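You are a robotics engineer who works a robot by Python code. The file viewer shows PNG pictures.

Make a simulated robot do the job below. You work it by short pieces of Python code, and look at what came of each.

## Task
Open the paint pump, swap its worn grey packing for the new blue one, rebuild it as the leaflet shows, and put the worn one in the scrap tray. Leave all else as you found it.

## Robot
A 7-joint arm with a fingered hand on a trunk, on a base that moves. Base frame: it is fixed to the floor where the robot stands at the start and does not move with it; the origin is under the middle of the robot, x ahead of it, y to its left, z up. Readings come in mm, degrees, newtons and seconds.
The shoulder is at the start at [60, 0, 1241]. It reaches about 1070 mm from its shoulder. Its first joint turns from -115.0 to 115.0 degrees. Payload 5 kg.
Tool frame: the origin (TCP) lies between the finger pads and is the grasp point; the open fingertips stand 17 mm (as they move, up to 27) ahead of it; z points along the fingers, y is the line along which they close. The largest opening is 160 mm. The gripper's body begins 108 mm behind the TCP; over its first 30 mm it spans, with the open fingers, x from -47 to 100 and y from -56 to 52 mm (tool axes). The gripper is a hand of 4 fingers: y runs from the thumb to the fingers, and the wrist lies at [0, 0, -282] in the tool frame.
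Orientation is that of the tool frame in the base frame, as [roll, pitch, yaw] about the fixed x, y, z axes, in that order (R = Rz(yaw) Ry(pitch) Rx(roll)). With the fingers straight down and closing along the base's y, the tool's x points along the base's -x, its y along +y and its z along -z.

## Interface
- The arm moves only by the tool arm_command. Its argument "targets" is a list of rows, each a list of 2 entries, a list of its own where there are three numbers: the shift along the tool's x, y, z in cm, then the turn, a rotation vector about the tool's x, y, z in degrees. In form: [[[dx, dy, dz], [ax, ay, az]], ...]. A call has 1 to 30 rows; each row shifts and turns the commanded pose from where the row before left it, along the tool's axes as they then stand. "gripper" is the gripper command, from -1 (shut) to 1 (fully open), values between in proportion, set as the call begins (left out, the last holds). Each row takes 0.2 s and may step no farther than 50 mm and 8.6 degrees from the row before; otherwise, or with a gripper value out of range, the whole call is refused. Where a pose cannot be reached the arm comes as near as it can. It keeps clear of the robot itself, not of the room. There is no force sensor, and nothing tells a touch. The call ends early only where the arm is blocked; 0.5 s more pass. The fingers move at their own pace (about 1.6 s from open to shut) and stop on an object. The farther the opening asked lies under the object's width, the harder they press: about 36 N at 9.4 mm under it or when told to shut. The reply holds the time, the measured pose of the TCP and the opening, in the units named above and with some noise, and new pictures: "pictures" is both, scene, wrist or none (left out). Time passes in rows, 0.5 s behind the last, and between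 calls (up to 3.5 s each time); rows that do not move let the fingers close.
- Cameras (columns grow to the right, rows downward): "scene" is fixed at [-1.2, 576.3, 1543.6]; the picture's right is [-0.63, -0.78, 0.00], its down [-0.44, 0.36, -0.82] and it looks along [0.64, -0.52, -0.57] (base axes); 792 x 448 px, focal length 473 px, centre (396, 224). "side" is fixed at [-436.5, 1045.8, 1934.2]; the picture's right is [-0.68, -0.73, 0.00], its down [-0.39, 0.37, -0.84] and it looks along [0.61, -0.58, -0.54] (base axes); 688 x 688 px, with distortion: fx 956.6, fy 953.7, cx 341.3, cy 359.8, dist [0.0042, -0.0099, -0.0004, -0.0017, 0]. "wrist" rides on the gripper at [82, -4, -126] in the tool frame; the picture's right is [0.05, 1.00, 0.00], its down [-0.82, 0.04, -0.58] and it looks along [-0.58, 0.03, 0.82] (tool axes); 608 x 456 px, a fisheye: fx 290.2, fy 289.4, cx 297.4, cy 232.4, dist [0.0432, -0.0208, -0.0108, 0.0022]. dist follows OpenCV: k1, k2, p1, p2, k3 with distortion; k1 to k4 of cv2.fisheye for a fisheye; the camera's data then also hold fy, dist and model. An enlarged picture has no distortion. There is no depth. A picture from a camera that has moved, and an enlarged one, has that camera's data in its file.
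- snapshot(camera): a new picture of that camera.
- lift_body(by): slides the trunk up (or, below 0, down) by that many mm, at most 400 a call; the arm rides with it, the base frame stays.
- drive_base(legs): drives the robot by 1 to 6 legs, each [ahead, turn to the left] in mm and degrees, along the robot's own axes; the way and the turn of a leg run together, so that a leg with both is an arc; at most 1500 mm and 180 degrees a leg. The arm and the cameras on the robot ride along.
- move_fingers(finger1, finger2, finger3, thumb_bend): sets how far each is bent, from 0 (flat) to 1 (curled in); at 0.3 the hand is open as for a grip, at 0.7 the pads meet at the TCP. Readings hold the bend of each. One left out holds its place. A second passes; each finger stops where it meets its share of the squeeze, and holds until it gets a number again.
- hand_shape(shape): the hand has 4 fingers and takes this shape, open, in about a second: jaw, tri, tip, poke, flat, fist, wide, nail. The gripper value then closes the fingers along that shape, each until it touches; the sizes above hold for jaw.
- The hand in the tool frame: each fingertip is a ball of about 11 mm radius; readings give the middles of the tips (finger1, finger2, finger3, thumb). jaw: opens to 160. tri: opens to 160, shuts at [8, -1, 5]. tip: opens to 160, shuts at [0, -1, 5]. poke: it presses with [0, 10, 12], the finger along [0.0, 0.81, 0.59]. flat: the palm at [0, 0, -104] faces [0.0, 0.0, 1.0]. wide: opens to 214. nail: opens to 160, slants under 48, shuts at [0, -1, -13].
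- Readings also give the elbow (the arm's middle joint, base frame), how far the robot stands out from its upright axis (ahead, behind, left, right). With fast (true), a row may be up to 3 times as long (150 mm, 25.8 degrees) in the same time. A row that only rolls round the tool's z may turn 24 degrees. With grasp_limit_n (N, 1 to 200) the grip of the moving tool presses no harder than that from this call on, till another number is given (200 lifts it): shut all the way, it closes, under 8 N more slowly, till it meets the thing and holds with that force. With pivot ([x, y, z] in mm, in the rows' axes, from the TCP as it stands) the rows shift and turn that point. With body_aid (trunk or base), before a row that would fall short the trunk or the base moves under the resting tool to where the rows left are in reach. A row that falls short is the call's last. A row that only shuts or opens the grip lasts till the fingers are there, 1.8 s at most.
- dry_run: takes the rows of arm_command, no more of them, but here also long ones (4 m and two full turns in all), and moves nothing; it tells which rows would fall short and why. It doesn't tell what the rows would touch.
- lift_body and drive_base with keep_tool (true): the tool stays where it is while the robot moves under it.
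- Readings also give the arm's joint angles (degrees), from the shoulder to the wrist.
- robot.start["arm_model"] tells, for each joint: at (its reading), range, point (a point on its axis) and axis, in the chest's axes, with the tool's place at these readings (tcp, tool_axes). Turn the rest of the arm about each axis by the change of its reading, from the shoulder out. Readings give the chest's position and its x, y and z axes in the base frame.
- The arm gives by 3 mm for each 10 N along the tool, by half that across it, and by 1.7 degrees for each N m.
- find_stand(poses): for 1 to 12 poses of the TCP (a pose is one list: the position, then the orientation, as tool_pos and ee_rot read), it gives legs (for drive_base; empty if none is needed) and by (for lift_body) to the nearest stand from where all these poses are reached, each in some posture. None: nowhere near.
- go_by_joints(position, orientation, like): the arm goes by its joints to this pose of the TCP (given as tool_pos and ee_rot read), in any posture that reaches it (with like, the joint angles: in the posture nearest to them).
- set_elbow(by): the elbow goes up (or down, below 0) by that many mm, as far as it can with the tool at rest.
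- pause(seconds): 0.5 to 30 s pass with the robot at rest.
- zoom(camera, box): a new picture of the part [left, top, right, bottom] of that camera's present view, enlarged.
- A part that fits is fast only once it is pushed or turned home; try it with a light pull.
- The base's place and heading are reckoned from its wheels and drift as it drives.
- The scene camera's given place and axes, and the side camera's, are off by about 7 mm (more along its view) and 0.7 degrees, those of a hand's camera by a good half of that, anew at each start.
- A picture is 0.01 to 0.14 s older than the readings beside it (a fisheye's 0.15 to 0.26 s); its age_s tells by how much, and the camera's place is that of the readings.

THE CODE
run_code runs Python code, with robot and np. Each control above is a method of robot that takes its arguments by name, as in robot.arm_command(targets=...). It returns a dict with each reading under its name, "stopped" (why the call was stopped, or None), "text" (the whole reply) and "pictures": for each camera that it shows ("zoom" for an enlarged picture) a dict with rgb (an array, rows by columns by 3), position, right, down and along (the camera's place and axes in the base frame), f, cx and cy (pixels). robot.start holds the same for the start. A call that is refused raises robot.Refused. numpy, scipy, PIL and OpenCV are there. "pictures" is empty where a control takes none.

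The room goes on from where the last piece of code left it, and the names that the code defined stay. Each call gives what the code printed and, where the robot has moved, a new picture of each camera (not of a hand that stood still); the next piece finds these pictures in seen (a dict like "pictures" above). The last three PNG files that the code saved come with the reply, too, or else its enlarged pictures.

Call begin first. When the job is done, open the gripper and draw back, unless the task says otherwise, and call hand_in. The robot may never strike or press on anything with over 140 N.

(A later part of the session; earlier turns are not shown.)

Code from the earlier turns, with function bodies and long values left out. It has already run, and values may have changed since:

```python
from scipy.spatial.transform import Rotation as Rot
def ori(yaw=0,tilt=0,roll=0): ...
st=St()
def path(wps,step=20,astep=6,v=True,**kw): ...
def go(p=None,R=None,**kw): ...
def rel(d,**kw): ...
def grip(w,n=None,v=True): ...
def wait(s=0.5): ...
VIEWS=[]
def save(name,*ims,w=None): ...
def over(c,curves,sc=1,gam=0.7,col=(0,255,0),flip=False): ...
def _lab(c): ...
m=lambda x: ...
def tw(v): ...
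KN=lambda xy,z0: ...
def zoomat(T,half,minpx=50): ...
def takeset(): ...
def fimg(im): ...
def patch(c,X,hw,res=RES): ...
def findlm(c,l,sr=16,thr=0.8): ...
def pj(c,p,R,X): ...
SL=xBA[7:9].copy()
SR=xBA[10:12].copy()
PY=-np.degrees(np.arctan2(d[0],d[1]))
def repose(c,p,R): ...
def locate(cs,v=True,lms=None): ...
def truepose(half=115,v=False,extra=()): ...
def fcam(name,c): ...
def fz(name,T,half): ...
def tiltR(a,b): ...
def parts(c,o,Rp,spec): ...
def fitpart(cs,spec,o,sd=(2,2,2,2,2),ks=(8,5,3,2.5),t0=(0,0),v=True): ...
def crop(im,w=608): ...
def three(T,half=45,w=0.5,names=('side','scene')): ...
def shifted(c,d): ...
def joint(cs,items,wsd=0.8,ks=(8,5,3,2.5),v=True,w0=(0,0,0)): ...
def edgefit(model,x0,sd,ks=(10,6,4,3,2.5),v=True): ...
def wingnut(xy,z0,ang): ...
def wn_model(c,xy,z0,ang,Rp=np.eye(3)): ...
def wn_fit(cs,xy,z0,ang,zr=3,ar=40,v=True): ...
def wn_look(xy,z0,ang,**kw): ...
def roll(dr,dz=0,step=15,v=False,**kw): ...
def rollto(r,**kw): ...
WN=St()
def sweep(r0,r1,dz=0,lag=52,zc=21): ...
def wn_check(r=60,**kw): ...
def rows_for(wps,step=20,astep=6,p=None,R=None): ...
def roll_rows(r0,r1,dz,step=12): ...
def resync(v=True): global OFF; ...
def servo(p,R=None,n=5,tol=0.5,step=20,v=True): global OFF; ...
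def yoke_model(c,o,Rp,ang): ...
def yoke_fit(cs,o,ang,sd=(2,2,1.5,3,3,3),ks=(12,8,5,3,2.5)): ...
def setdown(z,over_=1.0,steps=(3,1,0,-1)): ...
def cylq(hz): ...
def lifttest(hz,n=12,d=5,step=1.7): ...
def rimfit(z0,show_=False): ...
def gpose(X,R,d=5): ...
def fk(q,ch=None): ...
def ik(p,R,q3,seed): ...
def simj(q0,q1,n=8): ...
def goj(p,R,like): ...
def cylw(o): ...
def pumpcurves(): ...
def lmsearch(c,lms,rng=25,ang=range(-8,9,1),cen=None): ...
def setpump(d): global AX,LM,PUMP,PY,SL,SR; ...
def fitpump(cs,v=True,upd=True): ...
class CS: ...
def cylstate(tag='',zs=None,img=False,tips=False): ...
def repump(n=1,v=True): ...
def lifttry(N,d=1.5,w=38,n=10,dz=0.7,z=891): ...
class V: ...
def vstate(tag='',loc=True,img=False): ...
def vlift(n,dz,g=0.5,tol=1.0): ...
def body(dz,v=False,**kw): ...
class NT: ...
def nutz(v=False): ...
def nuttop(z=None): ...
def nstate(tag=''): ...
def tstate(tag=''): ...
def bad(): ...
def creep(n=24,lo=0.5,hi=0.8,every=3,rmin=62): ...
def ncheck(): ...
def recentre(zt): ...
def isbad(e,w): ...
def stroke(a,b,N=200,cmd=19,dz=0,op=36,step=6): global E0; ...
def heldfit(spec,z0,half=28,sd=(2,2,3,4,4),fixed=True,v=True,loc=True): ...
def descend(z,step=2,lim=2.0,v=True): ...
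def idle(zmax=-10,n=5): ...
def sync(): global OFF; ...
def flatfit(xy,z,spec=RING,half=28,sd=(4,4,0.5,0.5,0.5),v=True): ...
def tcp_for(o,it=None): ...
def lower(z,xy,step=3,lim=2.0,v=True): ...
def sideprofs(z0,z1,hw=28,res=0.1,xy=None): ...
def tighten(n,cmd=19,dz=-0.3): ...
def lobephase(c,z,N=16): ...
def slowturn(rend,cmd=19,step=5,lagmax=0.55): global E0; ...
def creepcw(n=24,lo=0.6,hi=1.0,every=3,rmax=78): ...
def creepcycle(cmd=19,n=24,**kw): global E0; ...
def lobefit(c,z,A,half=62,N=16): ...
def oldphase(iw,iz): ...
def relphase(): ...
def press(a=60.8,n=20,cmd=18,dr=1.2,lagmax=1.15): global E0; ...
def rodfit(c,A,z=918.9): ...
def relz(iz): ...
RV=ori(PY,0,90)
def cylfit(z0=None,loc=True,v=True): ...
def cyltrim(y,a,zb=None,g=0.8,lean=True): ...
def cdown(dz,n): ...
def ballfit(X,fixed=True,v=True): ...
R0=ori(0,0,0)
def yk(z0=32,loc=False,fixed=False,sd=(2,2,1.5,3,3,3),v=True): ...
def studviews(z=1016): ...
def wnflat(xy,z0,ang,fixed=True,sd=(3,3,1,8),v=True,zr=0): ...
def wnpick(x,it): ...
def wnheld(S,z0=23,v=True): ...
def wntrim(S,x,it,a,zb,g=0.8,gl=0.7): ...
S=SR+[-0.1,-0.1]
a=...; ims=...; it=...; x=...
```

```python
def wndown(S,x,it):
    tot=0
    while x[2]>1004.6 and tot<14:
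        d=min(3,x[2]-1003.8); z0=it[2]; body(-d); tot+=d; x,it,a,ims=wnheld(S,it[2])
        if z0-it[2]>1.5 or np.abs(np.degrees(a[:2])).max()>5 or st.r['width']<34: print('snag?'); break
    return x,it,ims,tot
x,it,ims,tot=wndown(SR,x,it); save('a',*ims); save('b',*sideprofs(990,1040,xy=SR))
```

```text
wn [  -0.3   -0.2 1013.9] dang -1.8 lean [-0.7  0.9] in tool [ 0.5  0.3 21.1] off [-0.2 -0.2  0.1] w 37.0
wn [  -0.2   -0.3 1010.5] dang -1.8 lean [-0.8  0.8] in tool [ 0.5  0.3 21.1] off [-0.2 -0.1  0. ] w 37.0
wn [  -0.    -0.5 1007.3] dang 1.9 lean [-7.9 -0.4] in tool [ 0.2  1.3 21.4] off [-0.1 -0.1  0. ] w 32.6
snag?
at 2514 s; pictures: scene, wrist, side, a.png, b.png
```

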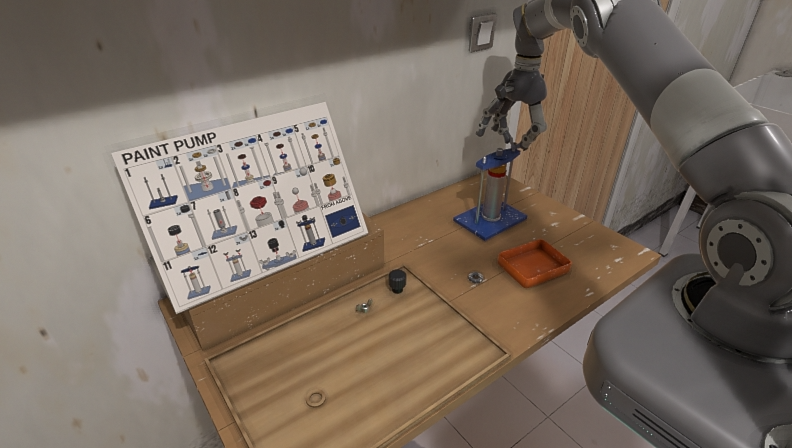

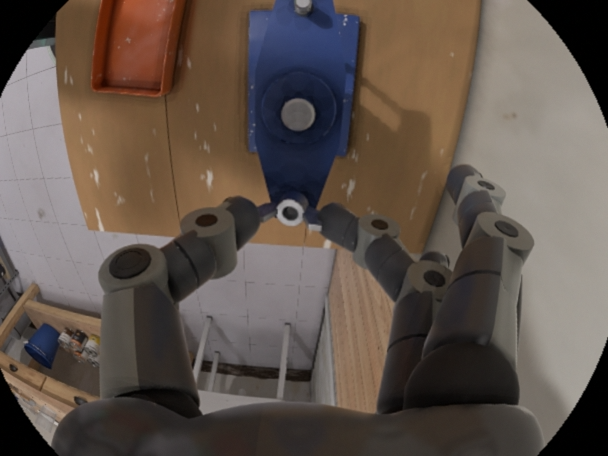

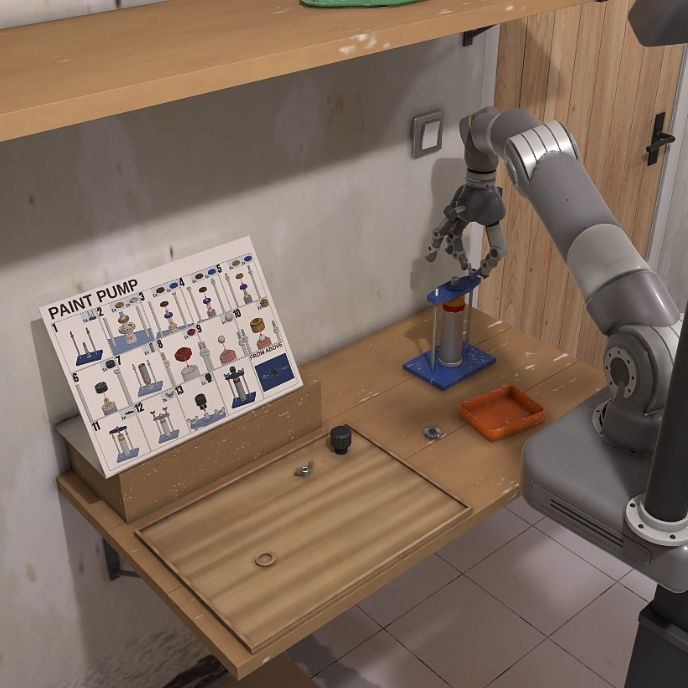

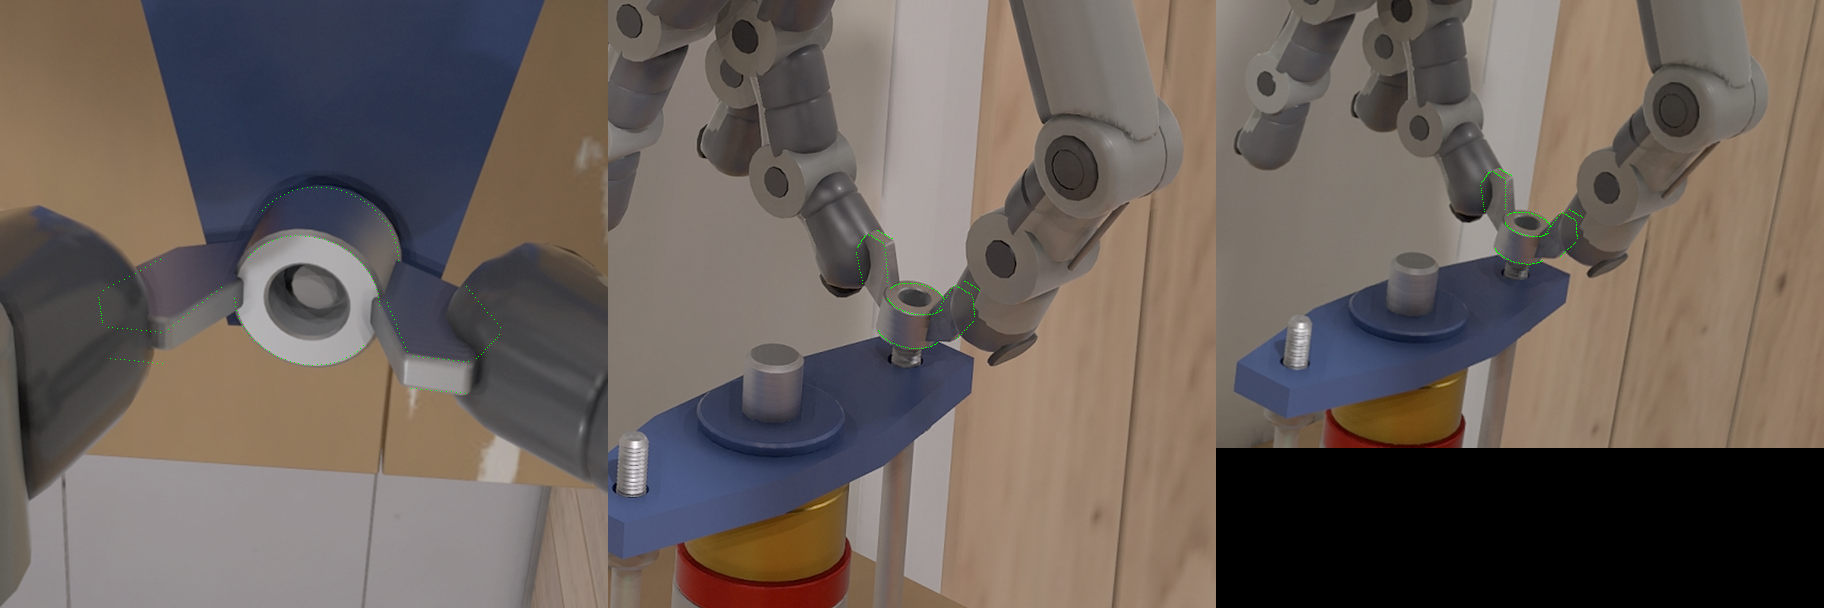

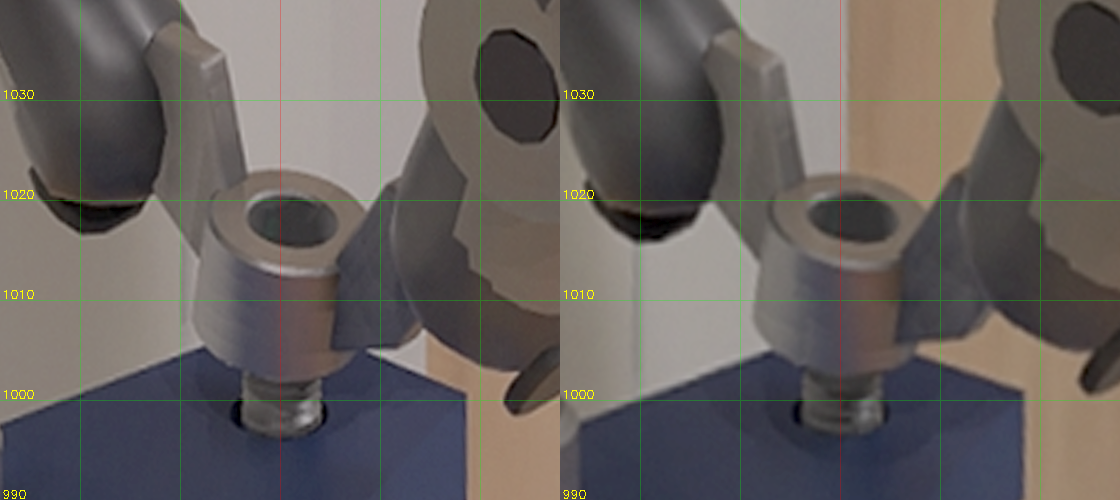

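```python
grip(55,7); wait(0.8)
body(tot+30); sync(); body(-30); sync() if False else None
sync(); go([*SR,1065],RV,step=10); st.roll=90
x,ims=wn_look(SR,1003.7,PY,zr=4); save('a',*ims); save('b',*sideprofs(990,1040,xy=SR)); print(st.r['trunk travel left (down, up)'])
```

```text
grip 55 -> 54.9 [[0.4, 37.7, 6.2], [-0.4, -40.1, 3.8]] [-0.62  1.21  0.  ]
 pos [ 684.1 -375.4 1065.4] e [ 2.4  -1.48  0.37] a [ 0.1 -0.  -0.1] w 54.8 q [21, 58, -23, 52, -5, 87, -64] elb [380, -138, 1423] 
fit [ 681.59 -373.83 1003.76   -4.3 ] inl 192/474 med 0.87
[-855.0, 135.0]
at 2522 s; pictures: scene, wrist, side, a.png, b.png
```

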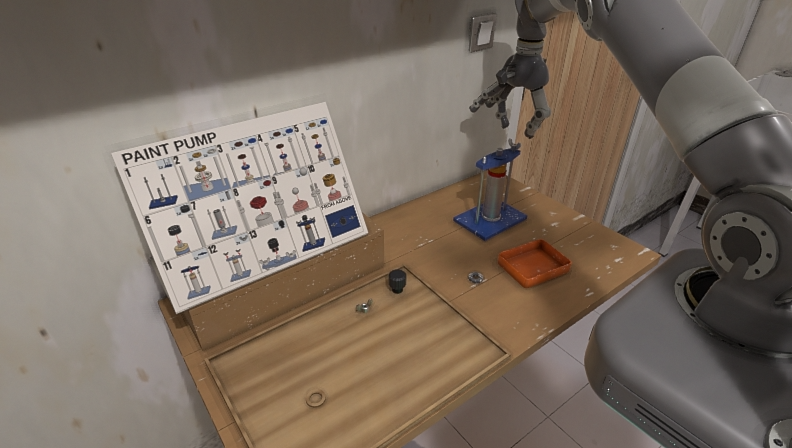

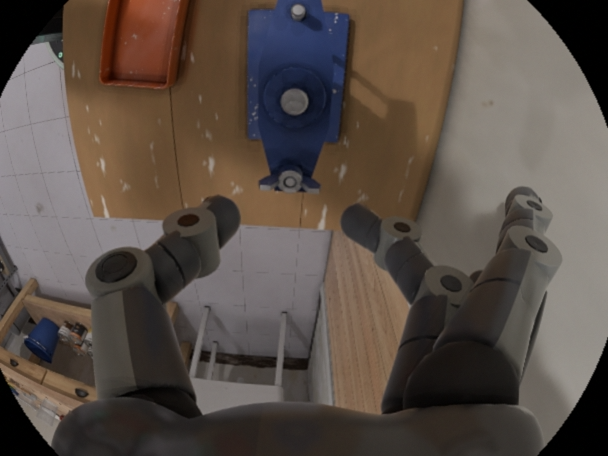

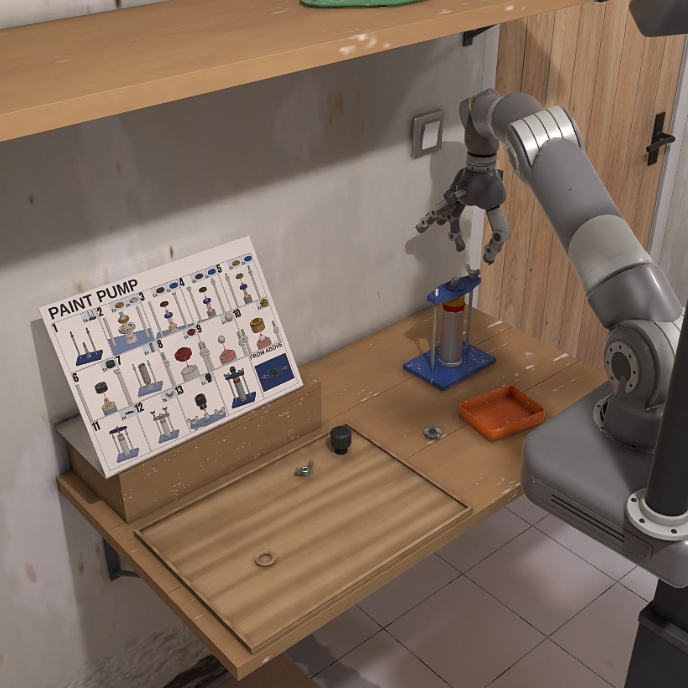

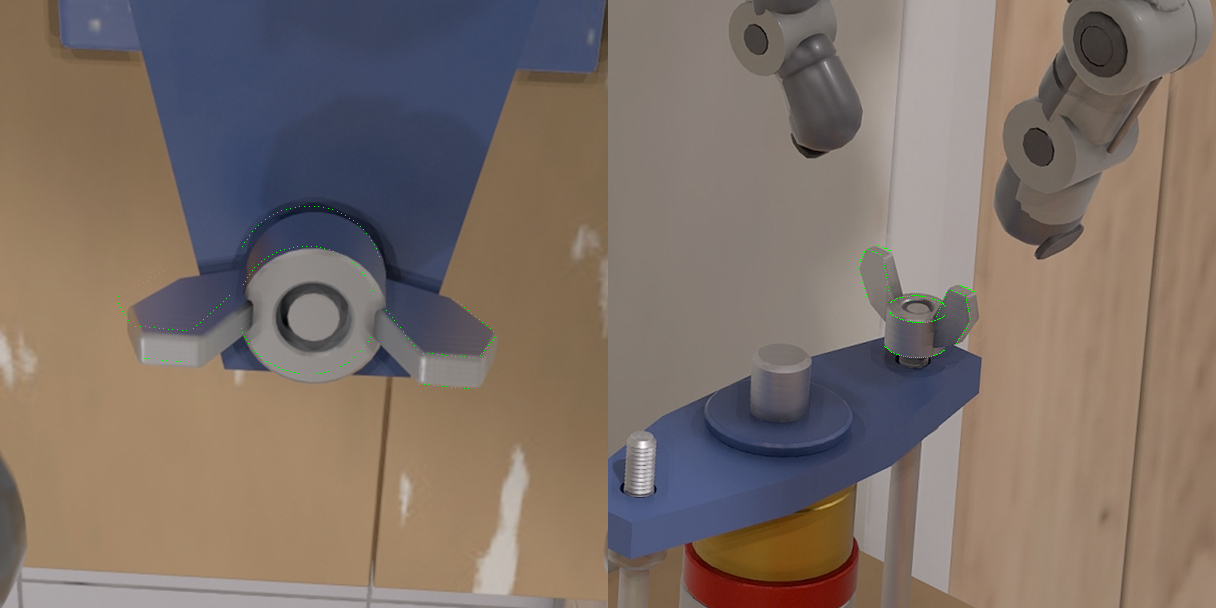

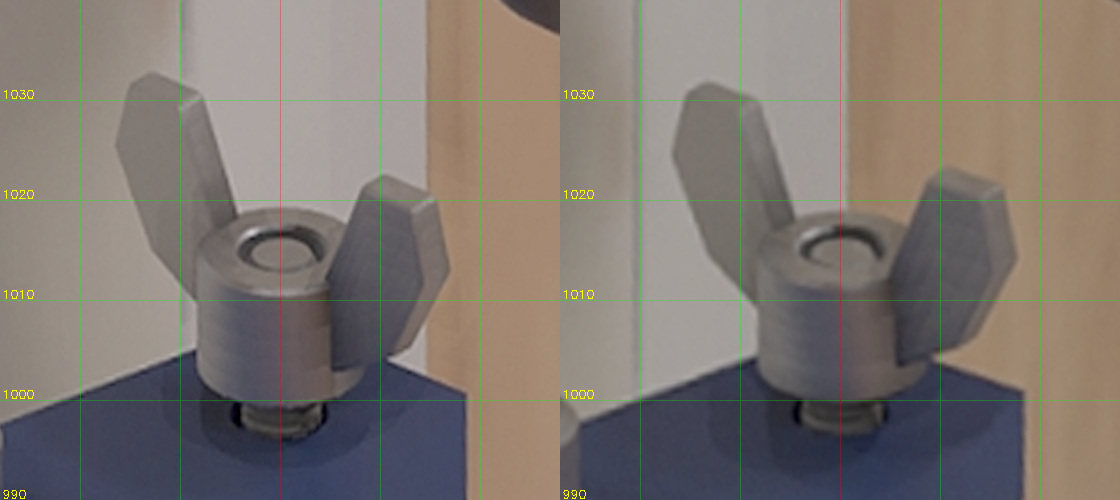

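```python
print(robot.start['arm_model']['range'])
for r in (-52,152):
    print(r,robot.dry_run(targets=[[[0,0,4.0],[0,0,(r-90)/2]],[[0,0,0],[0,0,(r-90)/2]]])['text'])
# arm postures used earlier on the wing nuts
for i,c in enumerate(VIEWS[:330]):
    if abs(c['tp'][2]-1045)<15 and i%6==0: print(i,np.round(c['tp']),np.round(c['q']),'az %.0f'%np.degrees(np.arctan2(c['tR'][1,1],c['tR'][0,1])))
```

```text
[[-112.0, 112.0], [-18.0, 155.0], [-147.0, 147.0], [2.0, 147.0], [-164.0, 164.0], [-164.0, 164.0], [-172.0, 172.0]]
-52 would fall short: row 2 (row 2: joint 7 at its end (1 is at the shoulder); short by 0.0 mm and 6.0 degrees; another posture of the arm reaches the last pose; with body_aid the robot looks for a place from which the rows are in reach)
fingertips at the last pose, as now bent (base frame): [[567.0, -320.0, 1040.0], [653.0, -352.0, 1019.0], [606.0, -274.0, 1039.0], [714.0, -401.0, 1021.0]]
152 every row is in reach
fingertips at the last pose, as now bent (base frame): [[766.0, -474.0, 1040.0], [700.0, -410.0, 1019.0], [712.0, -500.0, 1039.0], [665.0, -340.0, 1021.0]]
18 [ 597. -376. 1034.] [  85.   65.   66.   84.  -50.   64. -173.] az 130
66 [ 672. -296. 1039.] [ 23.  48.  -5.  70. -16.  73. -46.] az -3
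72 [ 672. -296. 1045.] [ 23.  48.  -5.  70. -16.  74. -46.] az -3
78 [ 675. -242. 1045.] [ 19.  45.  -4.  76. -16.  70. -41.] az -2
96 [ 675. -241. 1047.] [ 23.  45.   3.  75. -22.  71. -67.] az 27
102 [ 675. -241. 1048.] [ 27.  45.   9.  75. -26.  72. -65.] az 27
108 [ 674. -242. 1053.] [ 32.  45.  17.  75. -34.  73. -61.] az 27
126 [ 669. -352. 1046.] [ 37.  52.  13.  62. -33.  79. -54.] az 7
132 [ 670. -351. 1052.] [ 50.  58.  42.  62. -62.  86. -45.] az 7
138 [ 669. -351. 1058.] [ 50.  57.  41.  62. -61.  86. -39.] az 1
at 2522 s; pictures: scene, wrist, side
```

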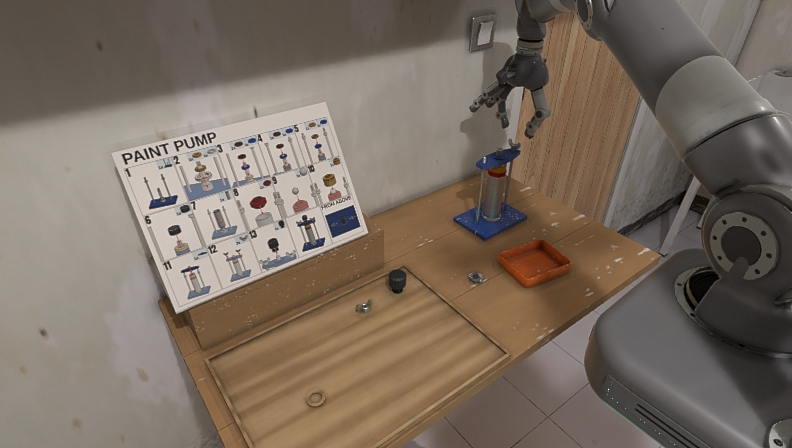

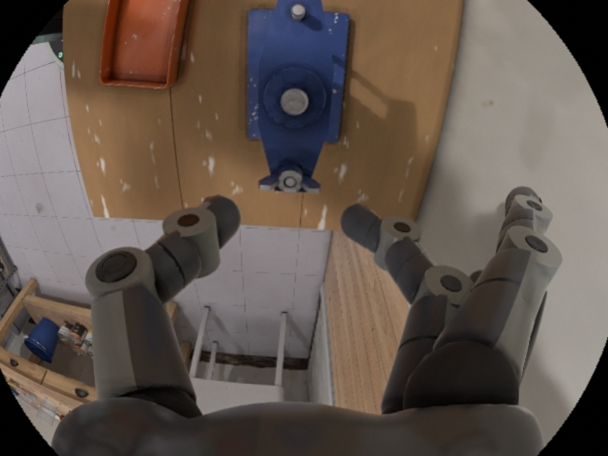

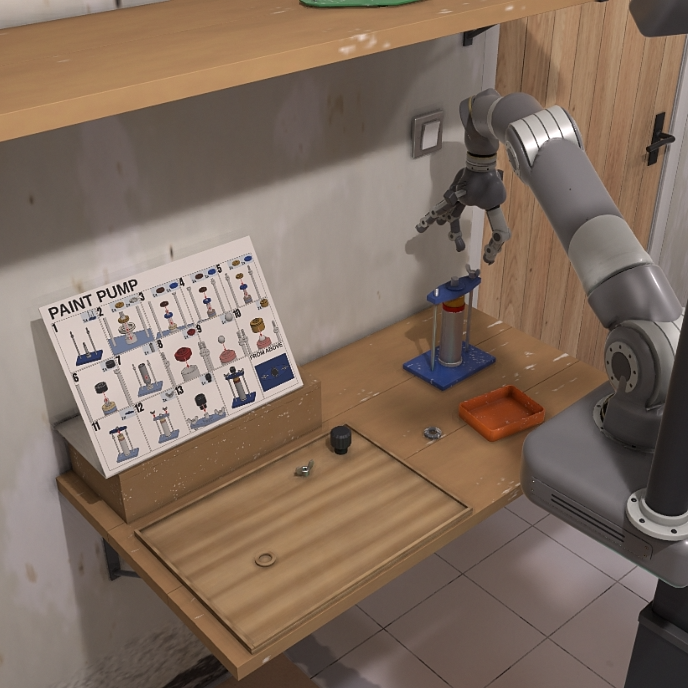

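```python
grip(18,200)
WN.xy=SR.copy(); WN.z=1003.75; WN.ang=177.; WN.turn=0
OFF=np.zeros(3); servo([*SR,1052],step=8); servo([*SR,1052],step=8)
def wcheck(r=90,**kw):
    ims=wn_check(r,**kw); return ims
sweep(30,242,-0.3); ims=wcheck(ar=16,zr=1.5); save('a',*ims)
sweep(38,242,-0.62); ims=wcheck(ar=16,zr=1.5); save('b',*ims); print(st.r['joint angles'])
```

```text
grip 18 -> 19.1 [[-0.4, 19.1, 6.1], [0.2, -21.6, 4.1]] [ 1.9  -1.68  0.27]
servo err [ 0.02 -0.4  -0.49] OFF [ 0.8  -0.82 -0.66] it 1
servo err [-0.23 -0.03 -0.24] OFF [ 1.21 -1.55 -0.66] it 3
sweep 30 242 e0 [ 2.06 -2.71  0.37] e1 [ 0.86 -2.21 -0.13] [ 0.18  0.09 -0.1 ] w 17.8 turn -188
fit [ 681.82 -373.83 1002.94  167.73] inl 184/474 med 1.01
turn -189 z 1002.94 dang -1
sweep 38 242 e0 [ 0.56 -1.41 -1.73] e1 [ 1.56 -1.21  0.47] [ 0.09 -0.18 -0.3 ] w 18.5 turn -368
fit [ 681.81 -373.75 1002.35  167.44] inl 187/474 med 0.98
turn -370 z 1002.35 dang -1
[21.2, 57.5, -21.8, 54.1, -5.0, 84.7, -62.8]
at 2549 s; pictures: scene, wrist, side, a.png, b.png
```

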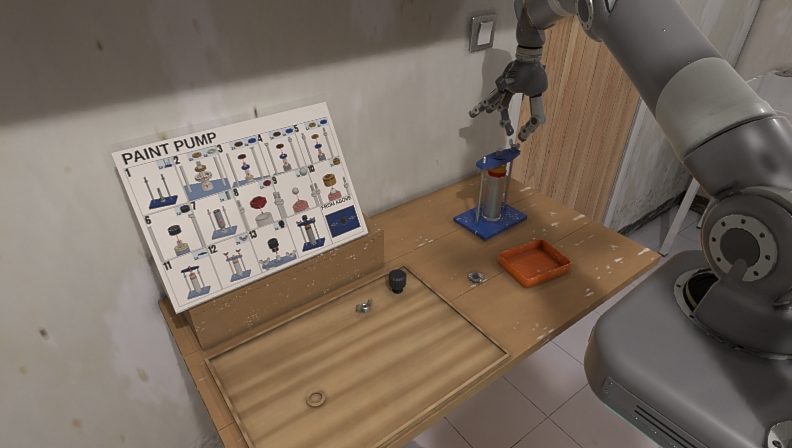

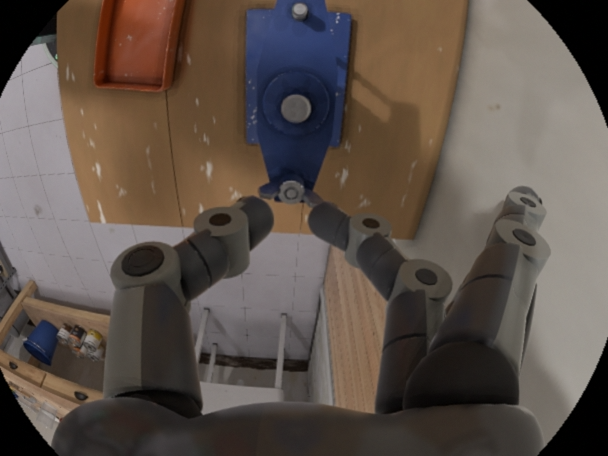

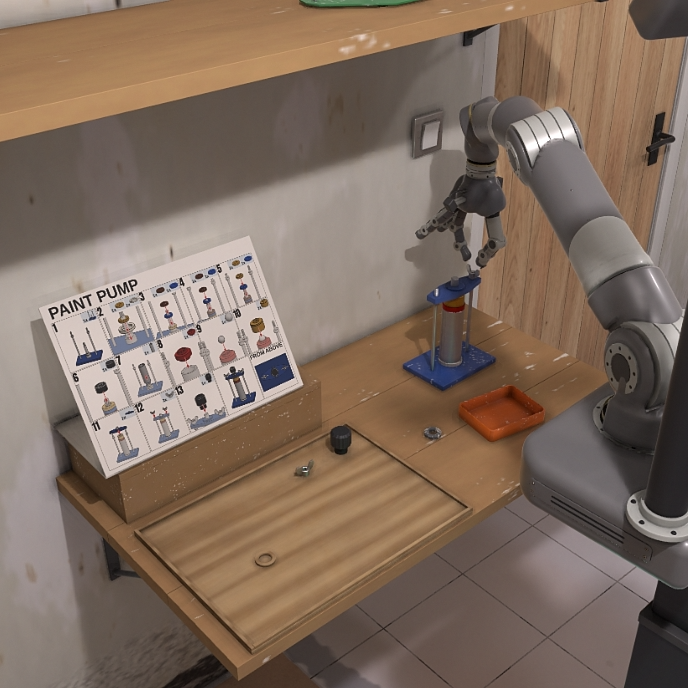

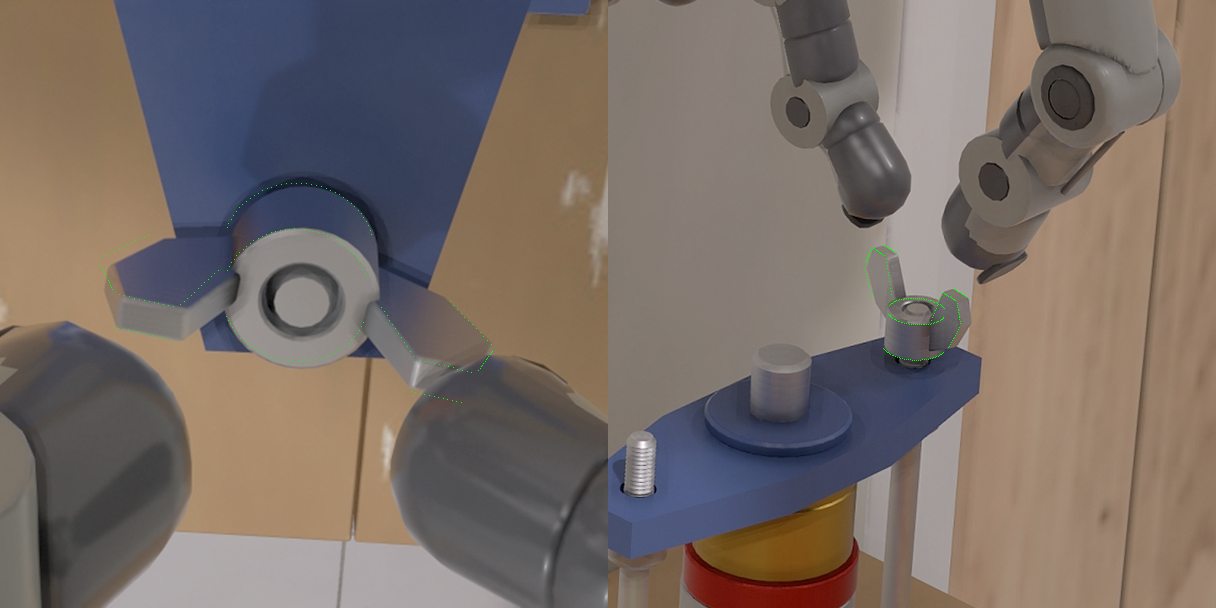

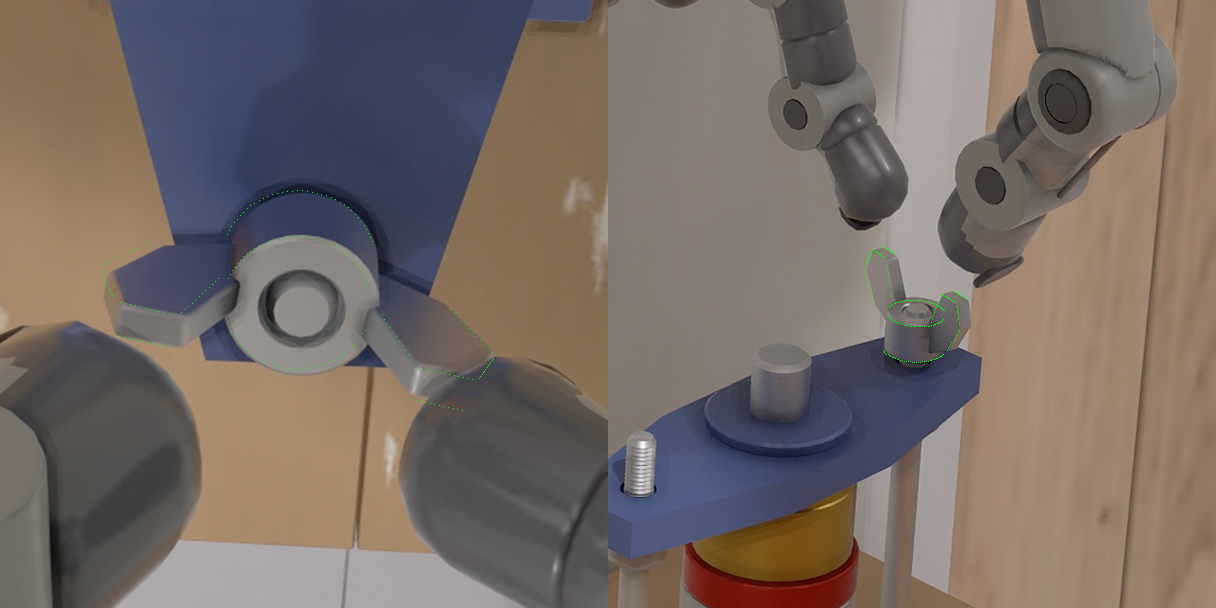

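```python
for k in range(4):
    sweep(38,242,-0.62); ims=wcheck(ar=12,zr=1.5)
save('a',*ims); save('b',*sideprofs(990,1030,xy=SR,hw=22,res=0.07))
```

```text
sweep 38 242 e0 [ 0.86 -2.31 -0.33] e1 [-0.04 -1.81 -0.33] [-0.13  0.04 -0.2 ] w 17.7 turn -548
fit [ 681.87 -374.19 1001.78  165.88] inl 213/474 med 0.91
turn -551 z 1001.78 dang -3
sweep 38 242 e0 [ 0.26 -3.01  0.67] e1 [ 0.76 -0.61  0.37] [ 0.09 -0.18 -0.1 ] w 18.4 turn -728
fit [ 681.66 -373.73 1001.16  167.7 ] inl 209/474 med 0.82
turn -729 z 1001.16 dang -1
sweep 38 242 e0 [-0.94 -1.61 -0.73] e1 [ 0.86 -1.61  0.27] [ 0.31  0.04 -0.2 ] w 17.4 turn -908
fit [ 681.62 -373.97 1000.54  167.22] inl 221/474 med 0.75
turn -910 z 1000.54 dang -1
sweep 38 242 e0 [-0.04 -2.31 -0.93] e1 [ 1.46 -1.21 -1.53] [ 0.13  0.18 -0.2 ] w 18.1 turn -1088
fit [ 681.86 -374.1   999.87  168.29] inl 208/474 med 0.97
turn -1089 z 999.87 dang -0
at 2588 s; pictures: scene, wrist, side, a.png, b.png
```

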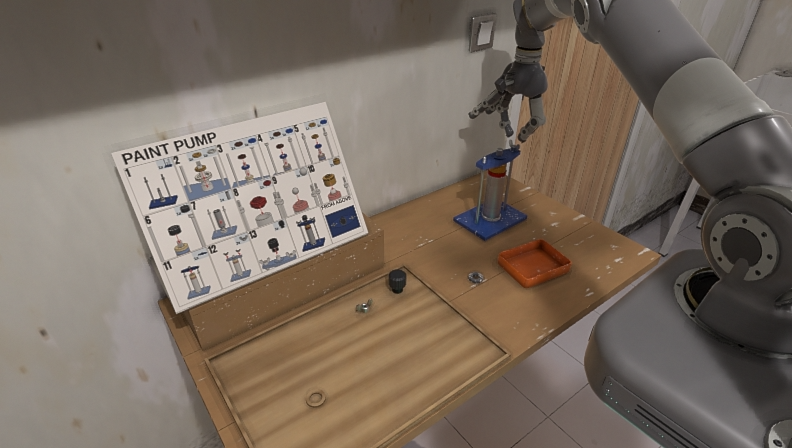

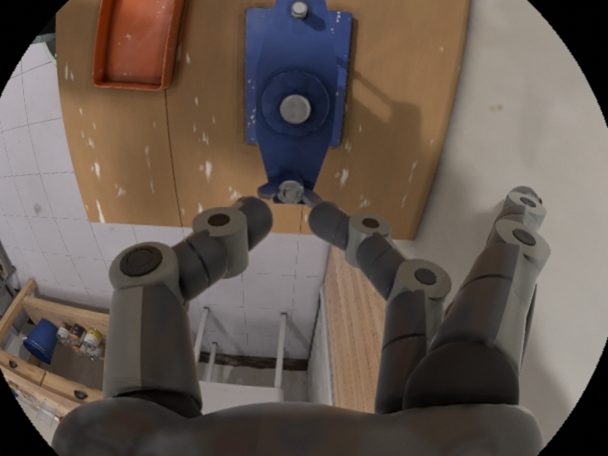

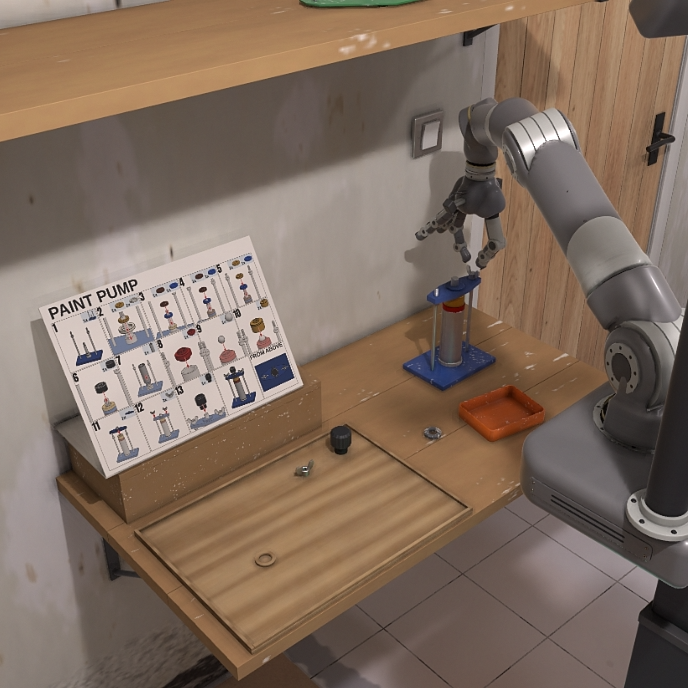

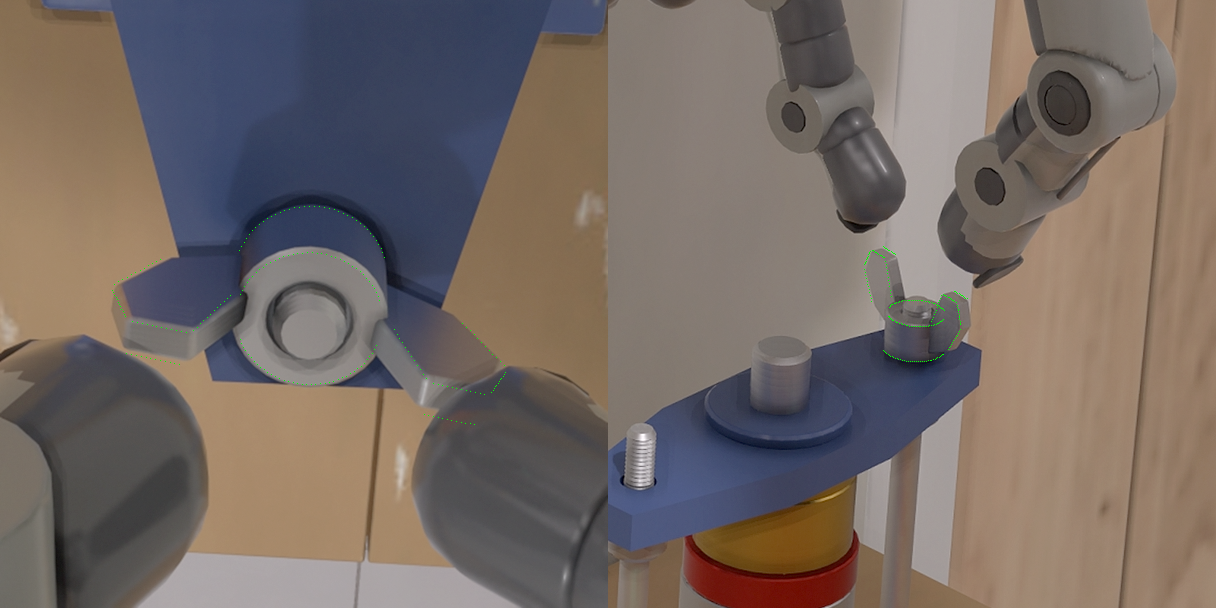

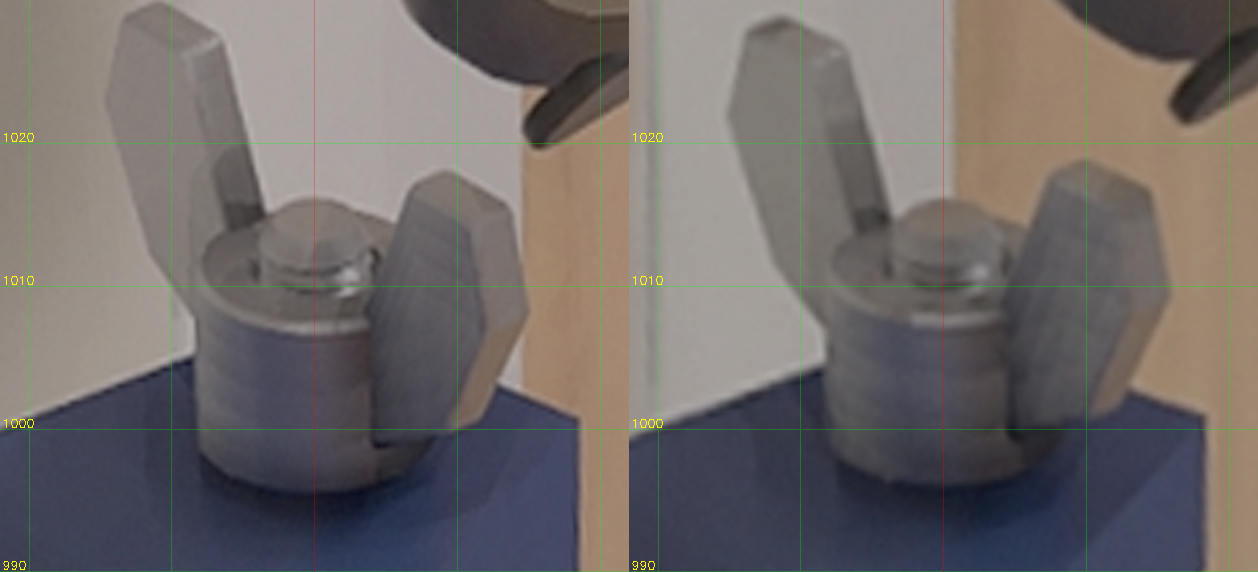

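```python
sweep(38,242,-0.62,zc=21.5); ims=wcheck(ar=12,zr=1.5); WNR=dict(z=WN.z,ang=WN.ang,turn=WN.turn); print(WNR)
go(st.p+[0,0,20],step=10); grip(55,7)
WL=np.array([616.5,159.3])
path([([570,-280,1065],None),([520,0,980],ori(0,0,40)),([590,140,910],R0),([*WL,865],R0)],step=25); st.roll=0
x,it,ims=wnflat(WL,807.7,93); 
x,it,ims=wnpick(x,it); save('a',*ims)
```

```text
sweep 38 242 e0 [ 0.16 -1.21 -1.43] e1 [ 1.86 -1.71 -0.73] [ 0.18 -0.13 -0.2 ] w 19.4 turn -1268
fit [ 681.86 -374.21  999.16  168.1 ] inl 210/474 med 0.96
turn -1269 z 999.16 dang -1
{'z': np.float64(999.1616528157197), 'ang': np.float64(168.09985912414538), 'turn': np.float64(-1268.9001408758547)}
 pos [ 682.1 -374.7 1067.6] e [ 1.56 -2.31 -0.33] a [-0.1 -0.2 -0.3] w 19.2 q [21, 57, -23, 54, -5, 87, -64] elb [378, -137, 1426] 
grip 55 -> 55.6 [[-0.7, 38.1, 5.8], [0.1, -40.7, 4.0]] [ 1.76 -2.41 -0.73]
 pos [619.9 157.2 862.8] e [ 3.36 -2.11 -2.23] a [-0.3  0.1  0. ] w 56.0 q [-15, 52, 1, 94, -11, 39, -83] elb [379, 88, 1450] 
wn [617.4 158.4 808.1  87.2] in tool [ 2.4  1.6 54.6] off [ 0.2 -0.1 -0.2] w 56.0
wn [617.3 158.6 808.4  88.1] in tool [-1.1 -1.2 27. ] off [ 0.2  0.3 -0.9] w 56.0
wn [617.8 158.3 807.8  88.1] in tool [-1.4 -1.1 23.6] off [ 0.7 -0.3  0.9] w 56.0
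wn [618.  158.1 807.6  88.1] in tool [-0.2 -1.4 22.9] off [-0.1 -0.   0.1] w 56.0
grip 45 -> 43.9 [[0.1, 32.5, 6.8], [0.0, -35.4, 3.3]] [ 1.83 -1.85  0.27]
grip 30 -> 37.1 [[0.3, 28.3, 6.2], [-0.8, -32.1, 4.1]] [ 1.83 -1.95  0.27]
grip 30 -> 36.2 [[0.3, 28.3, 6.2], [-0.8, -32.1, 4.1]] [ 1.83 -1.85  0.37]
36.2
wn [617.3 158.6 823.6  86. ] in tool [ 0.3  0.2 21.8] off [ 0.9 -0.2  0.8] w 36.4
wn [617.3 158.6 823.7  86. ] in tool [ 0.3  0.2 21.9] off [ 1.  -0.2  0.9] w 36.4
at 2616 s; pictures: scene, wrist, side, a.png
```

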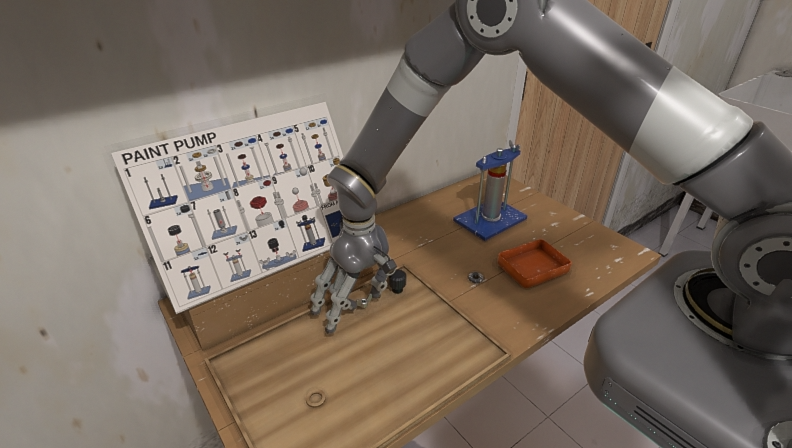

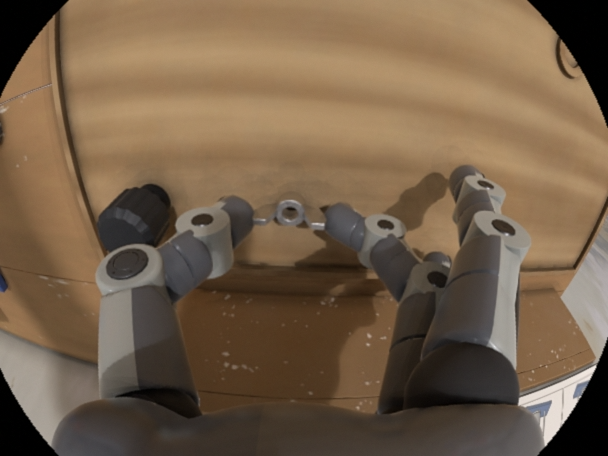

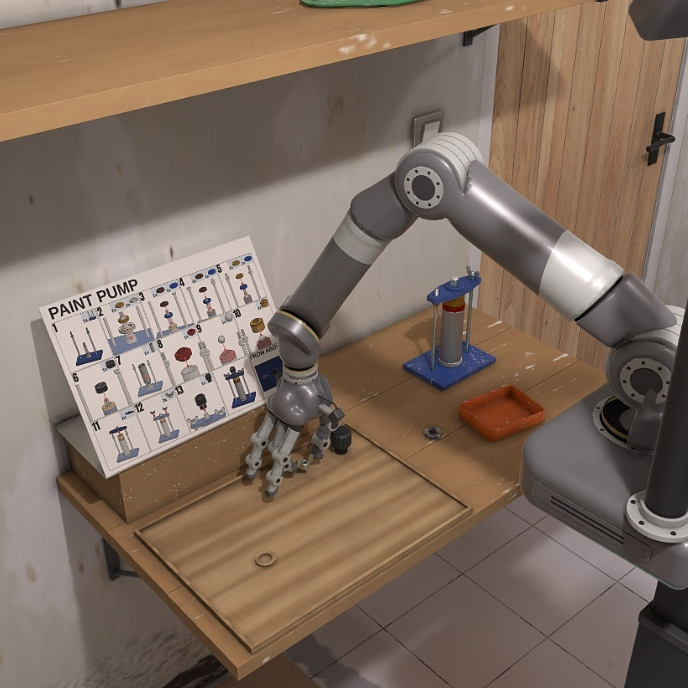

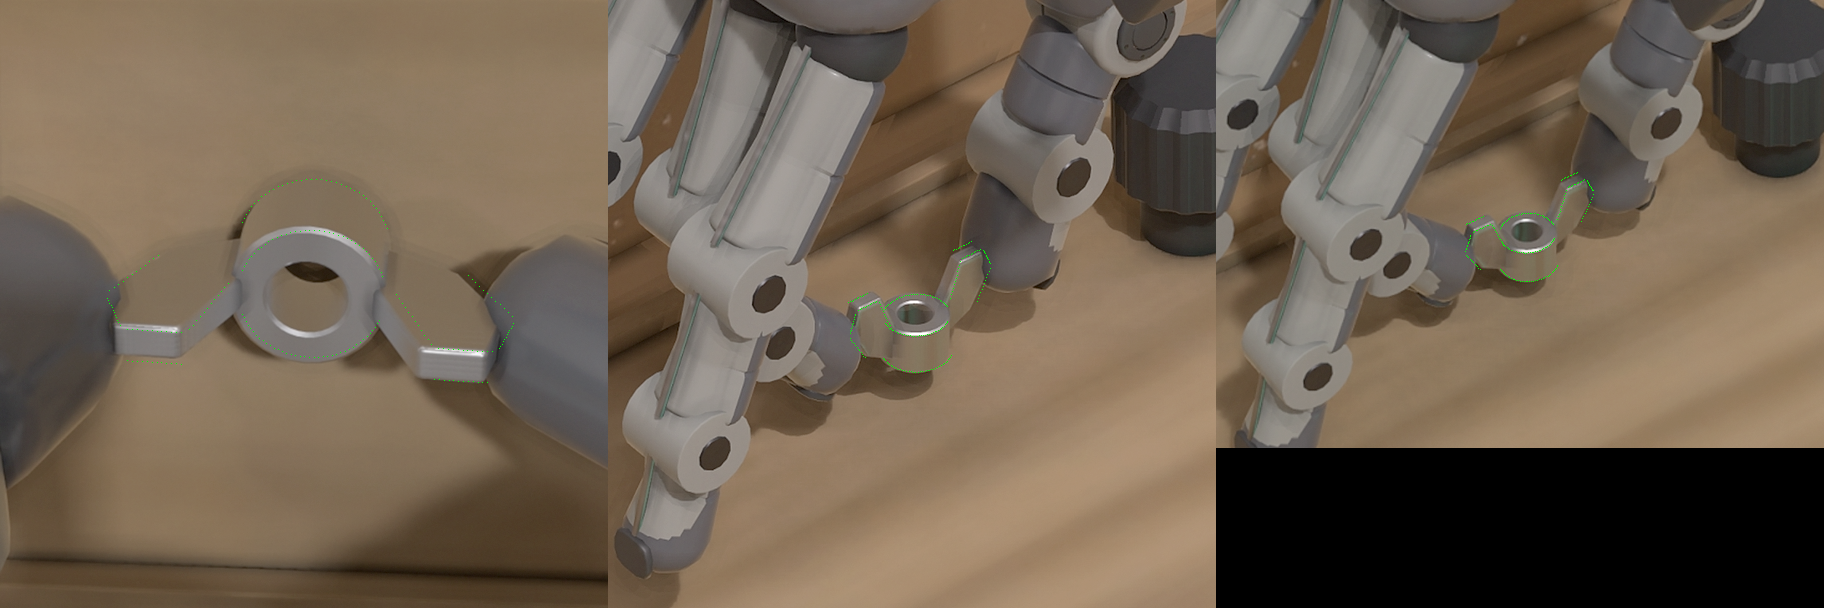

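```python
path([([600,150,900],None),([510,0,1000],ori(0,0,40)),([570,-240,1068],RV),([*SL,1068],RV)],step=18,astep=5); st.roll=90
go(np.r_[SL,1047]-OFF,step=6)
x,it,a,ims=wnheld(SL,21.5)
S=SL+[-0.1,-0.1]
wntrim(S,x,it,a,1017.5); x,it,a,ims=wnheld(S,21.5)
for i in range(4):
    if np.abs(x[:2]-S).max()<0.4: break
    wntrim(S,x,it,a,1017,g=0.6,gl=0); x,it,a,ims=wnheld(S,21.5)
save('a',*ims); save('b',*sideprofs(990,1045,xy=SL))
```

```text
pos [ 684.3 -265.3 1068. ] e [ 0.09 -1.28 -0.03] a [ 0.  -0.   0.1] w 35.8 q [9, 48, -24, 69, -2, 78, -55] elb [368, -66, 1477] 
 pos [ 683.8 -264.  1047.2] e [ 0.86 -1.51 -0.43] a [-0.  -0.1  0.1] w 35.8 q [9, 50, -24, 71, -1, 75, -54] elb [371, -68, 1470] 
wn [   0.9    0.8 1027.4] dang -2.2 lean [-4.3  3.2] in tool [ 0.2  0.8 20. ] off [-0.1 -0.1  0.1] w 35.8
wn [  -0.1   -0.  1018.3] dang -0.2 lean [-2.3  1.8] in tool [ 0.7  0.9 19.3] off [-0.1 -0.2  0.1] w 35.8
at 2627 s; pictures: scene, wrist, side, a.png, b.png
```

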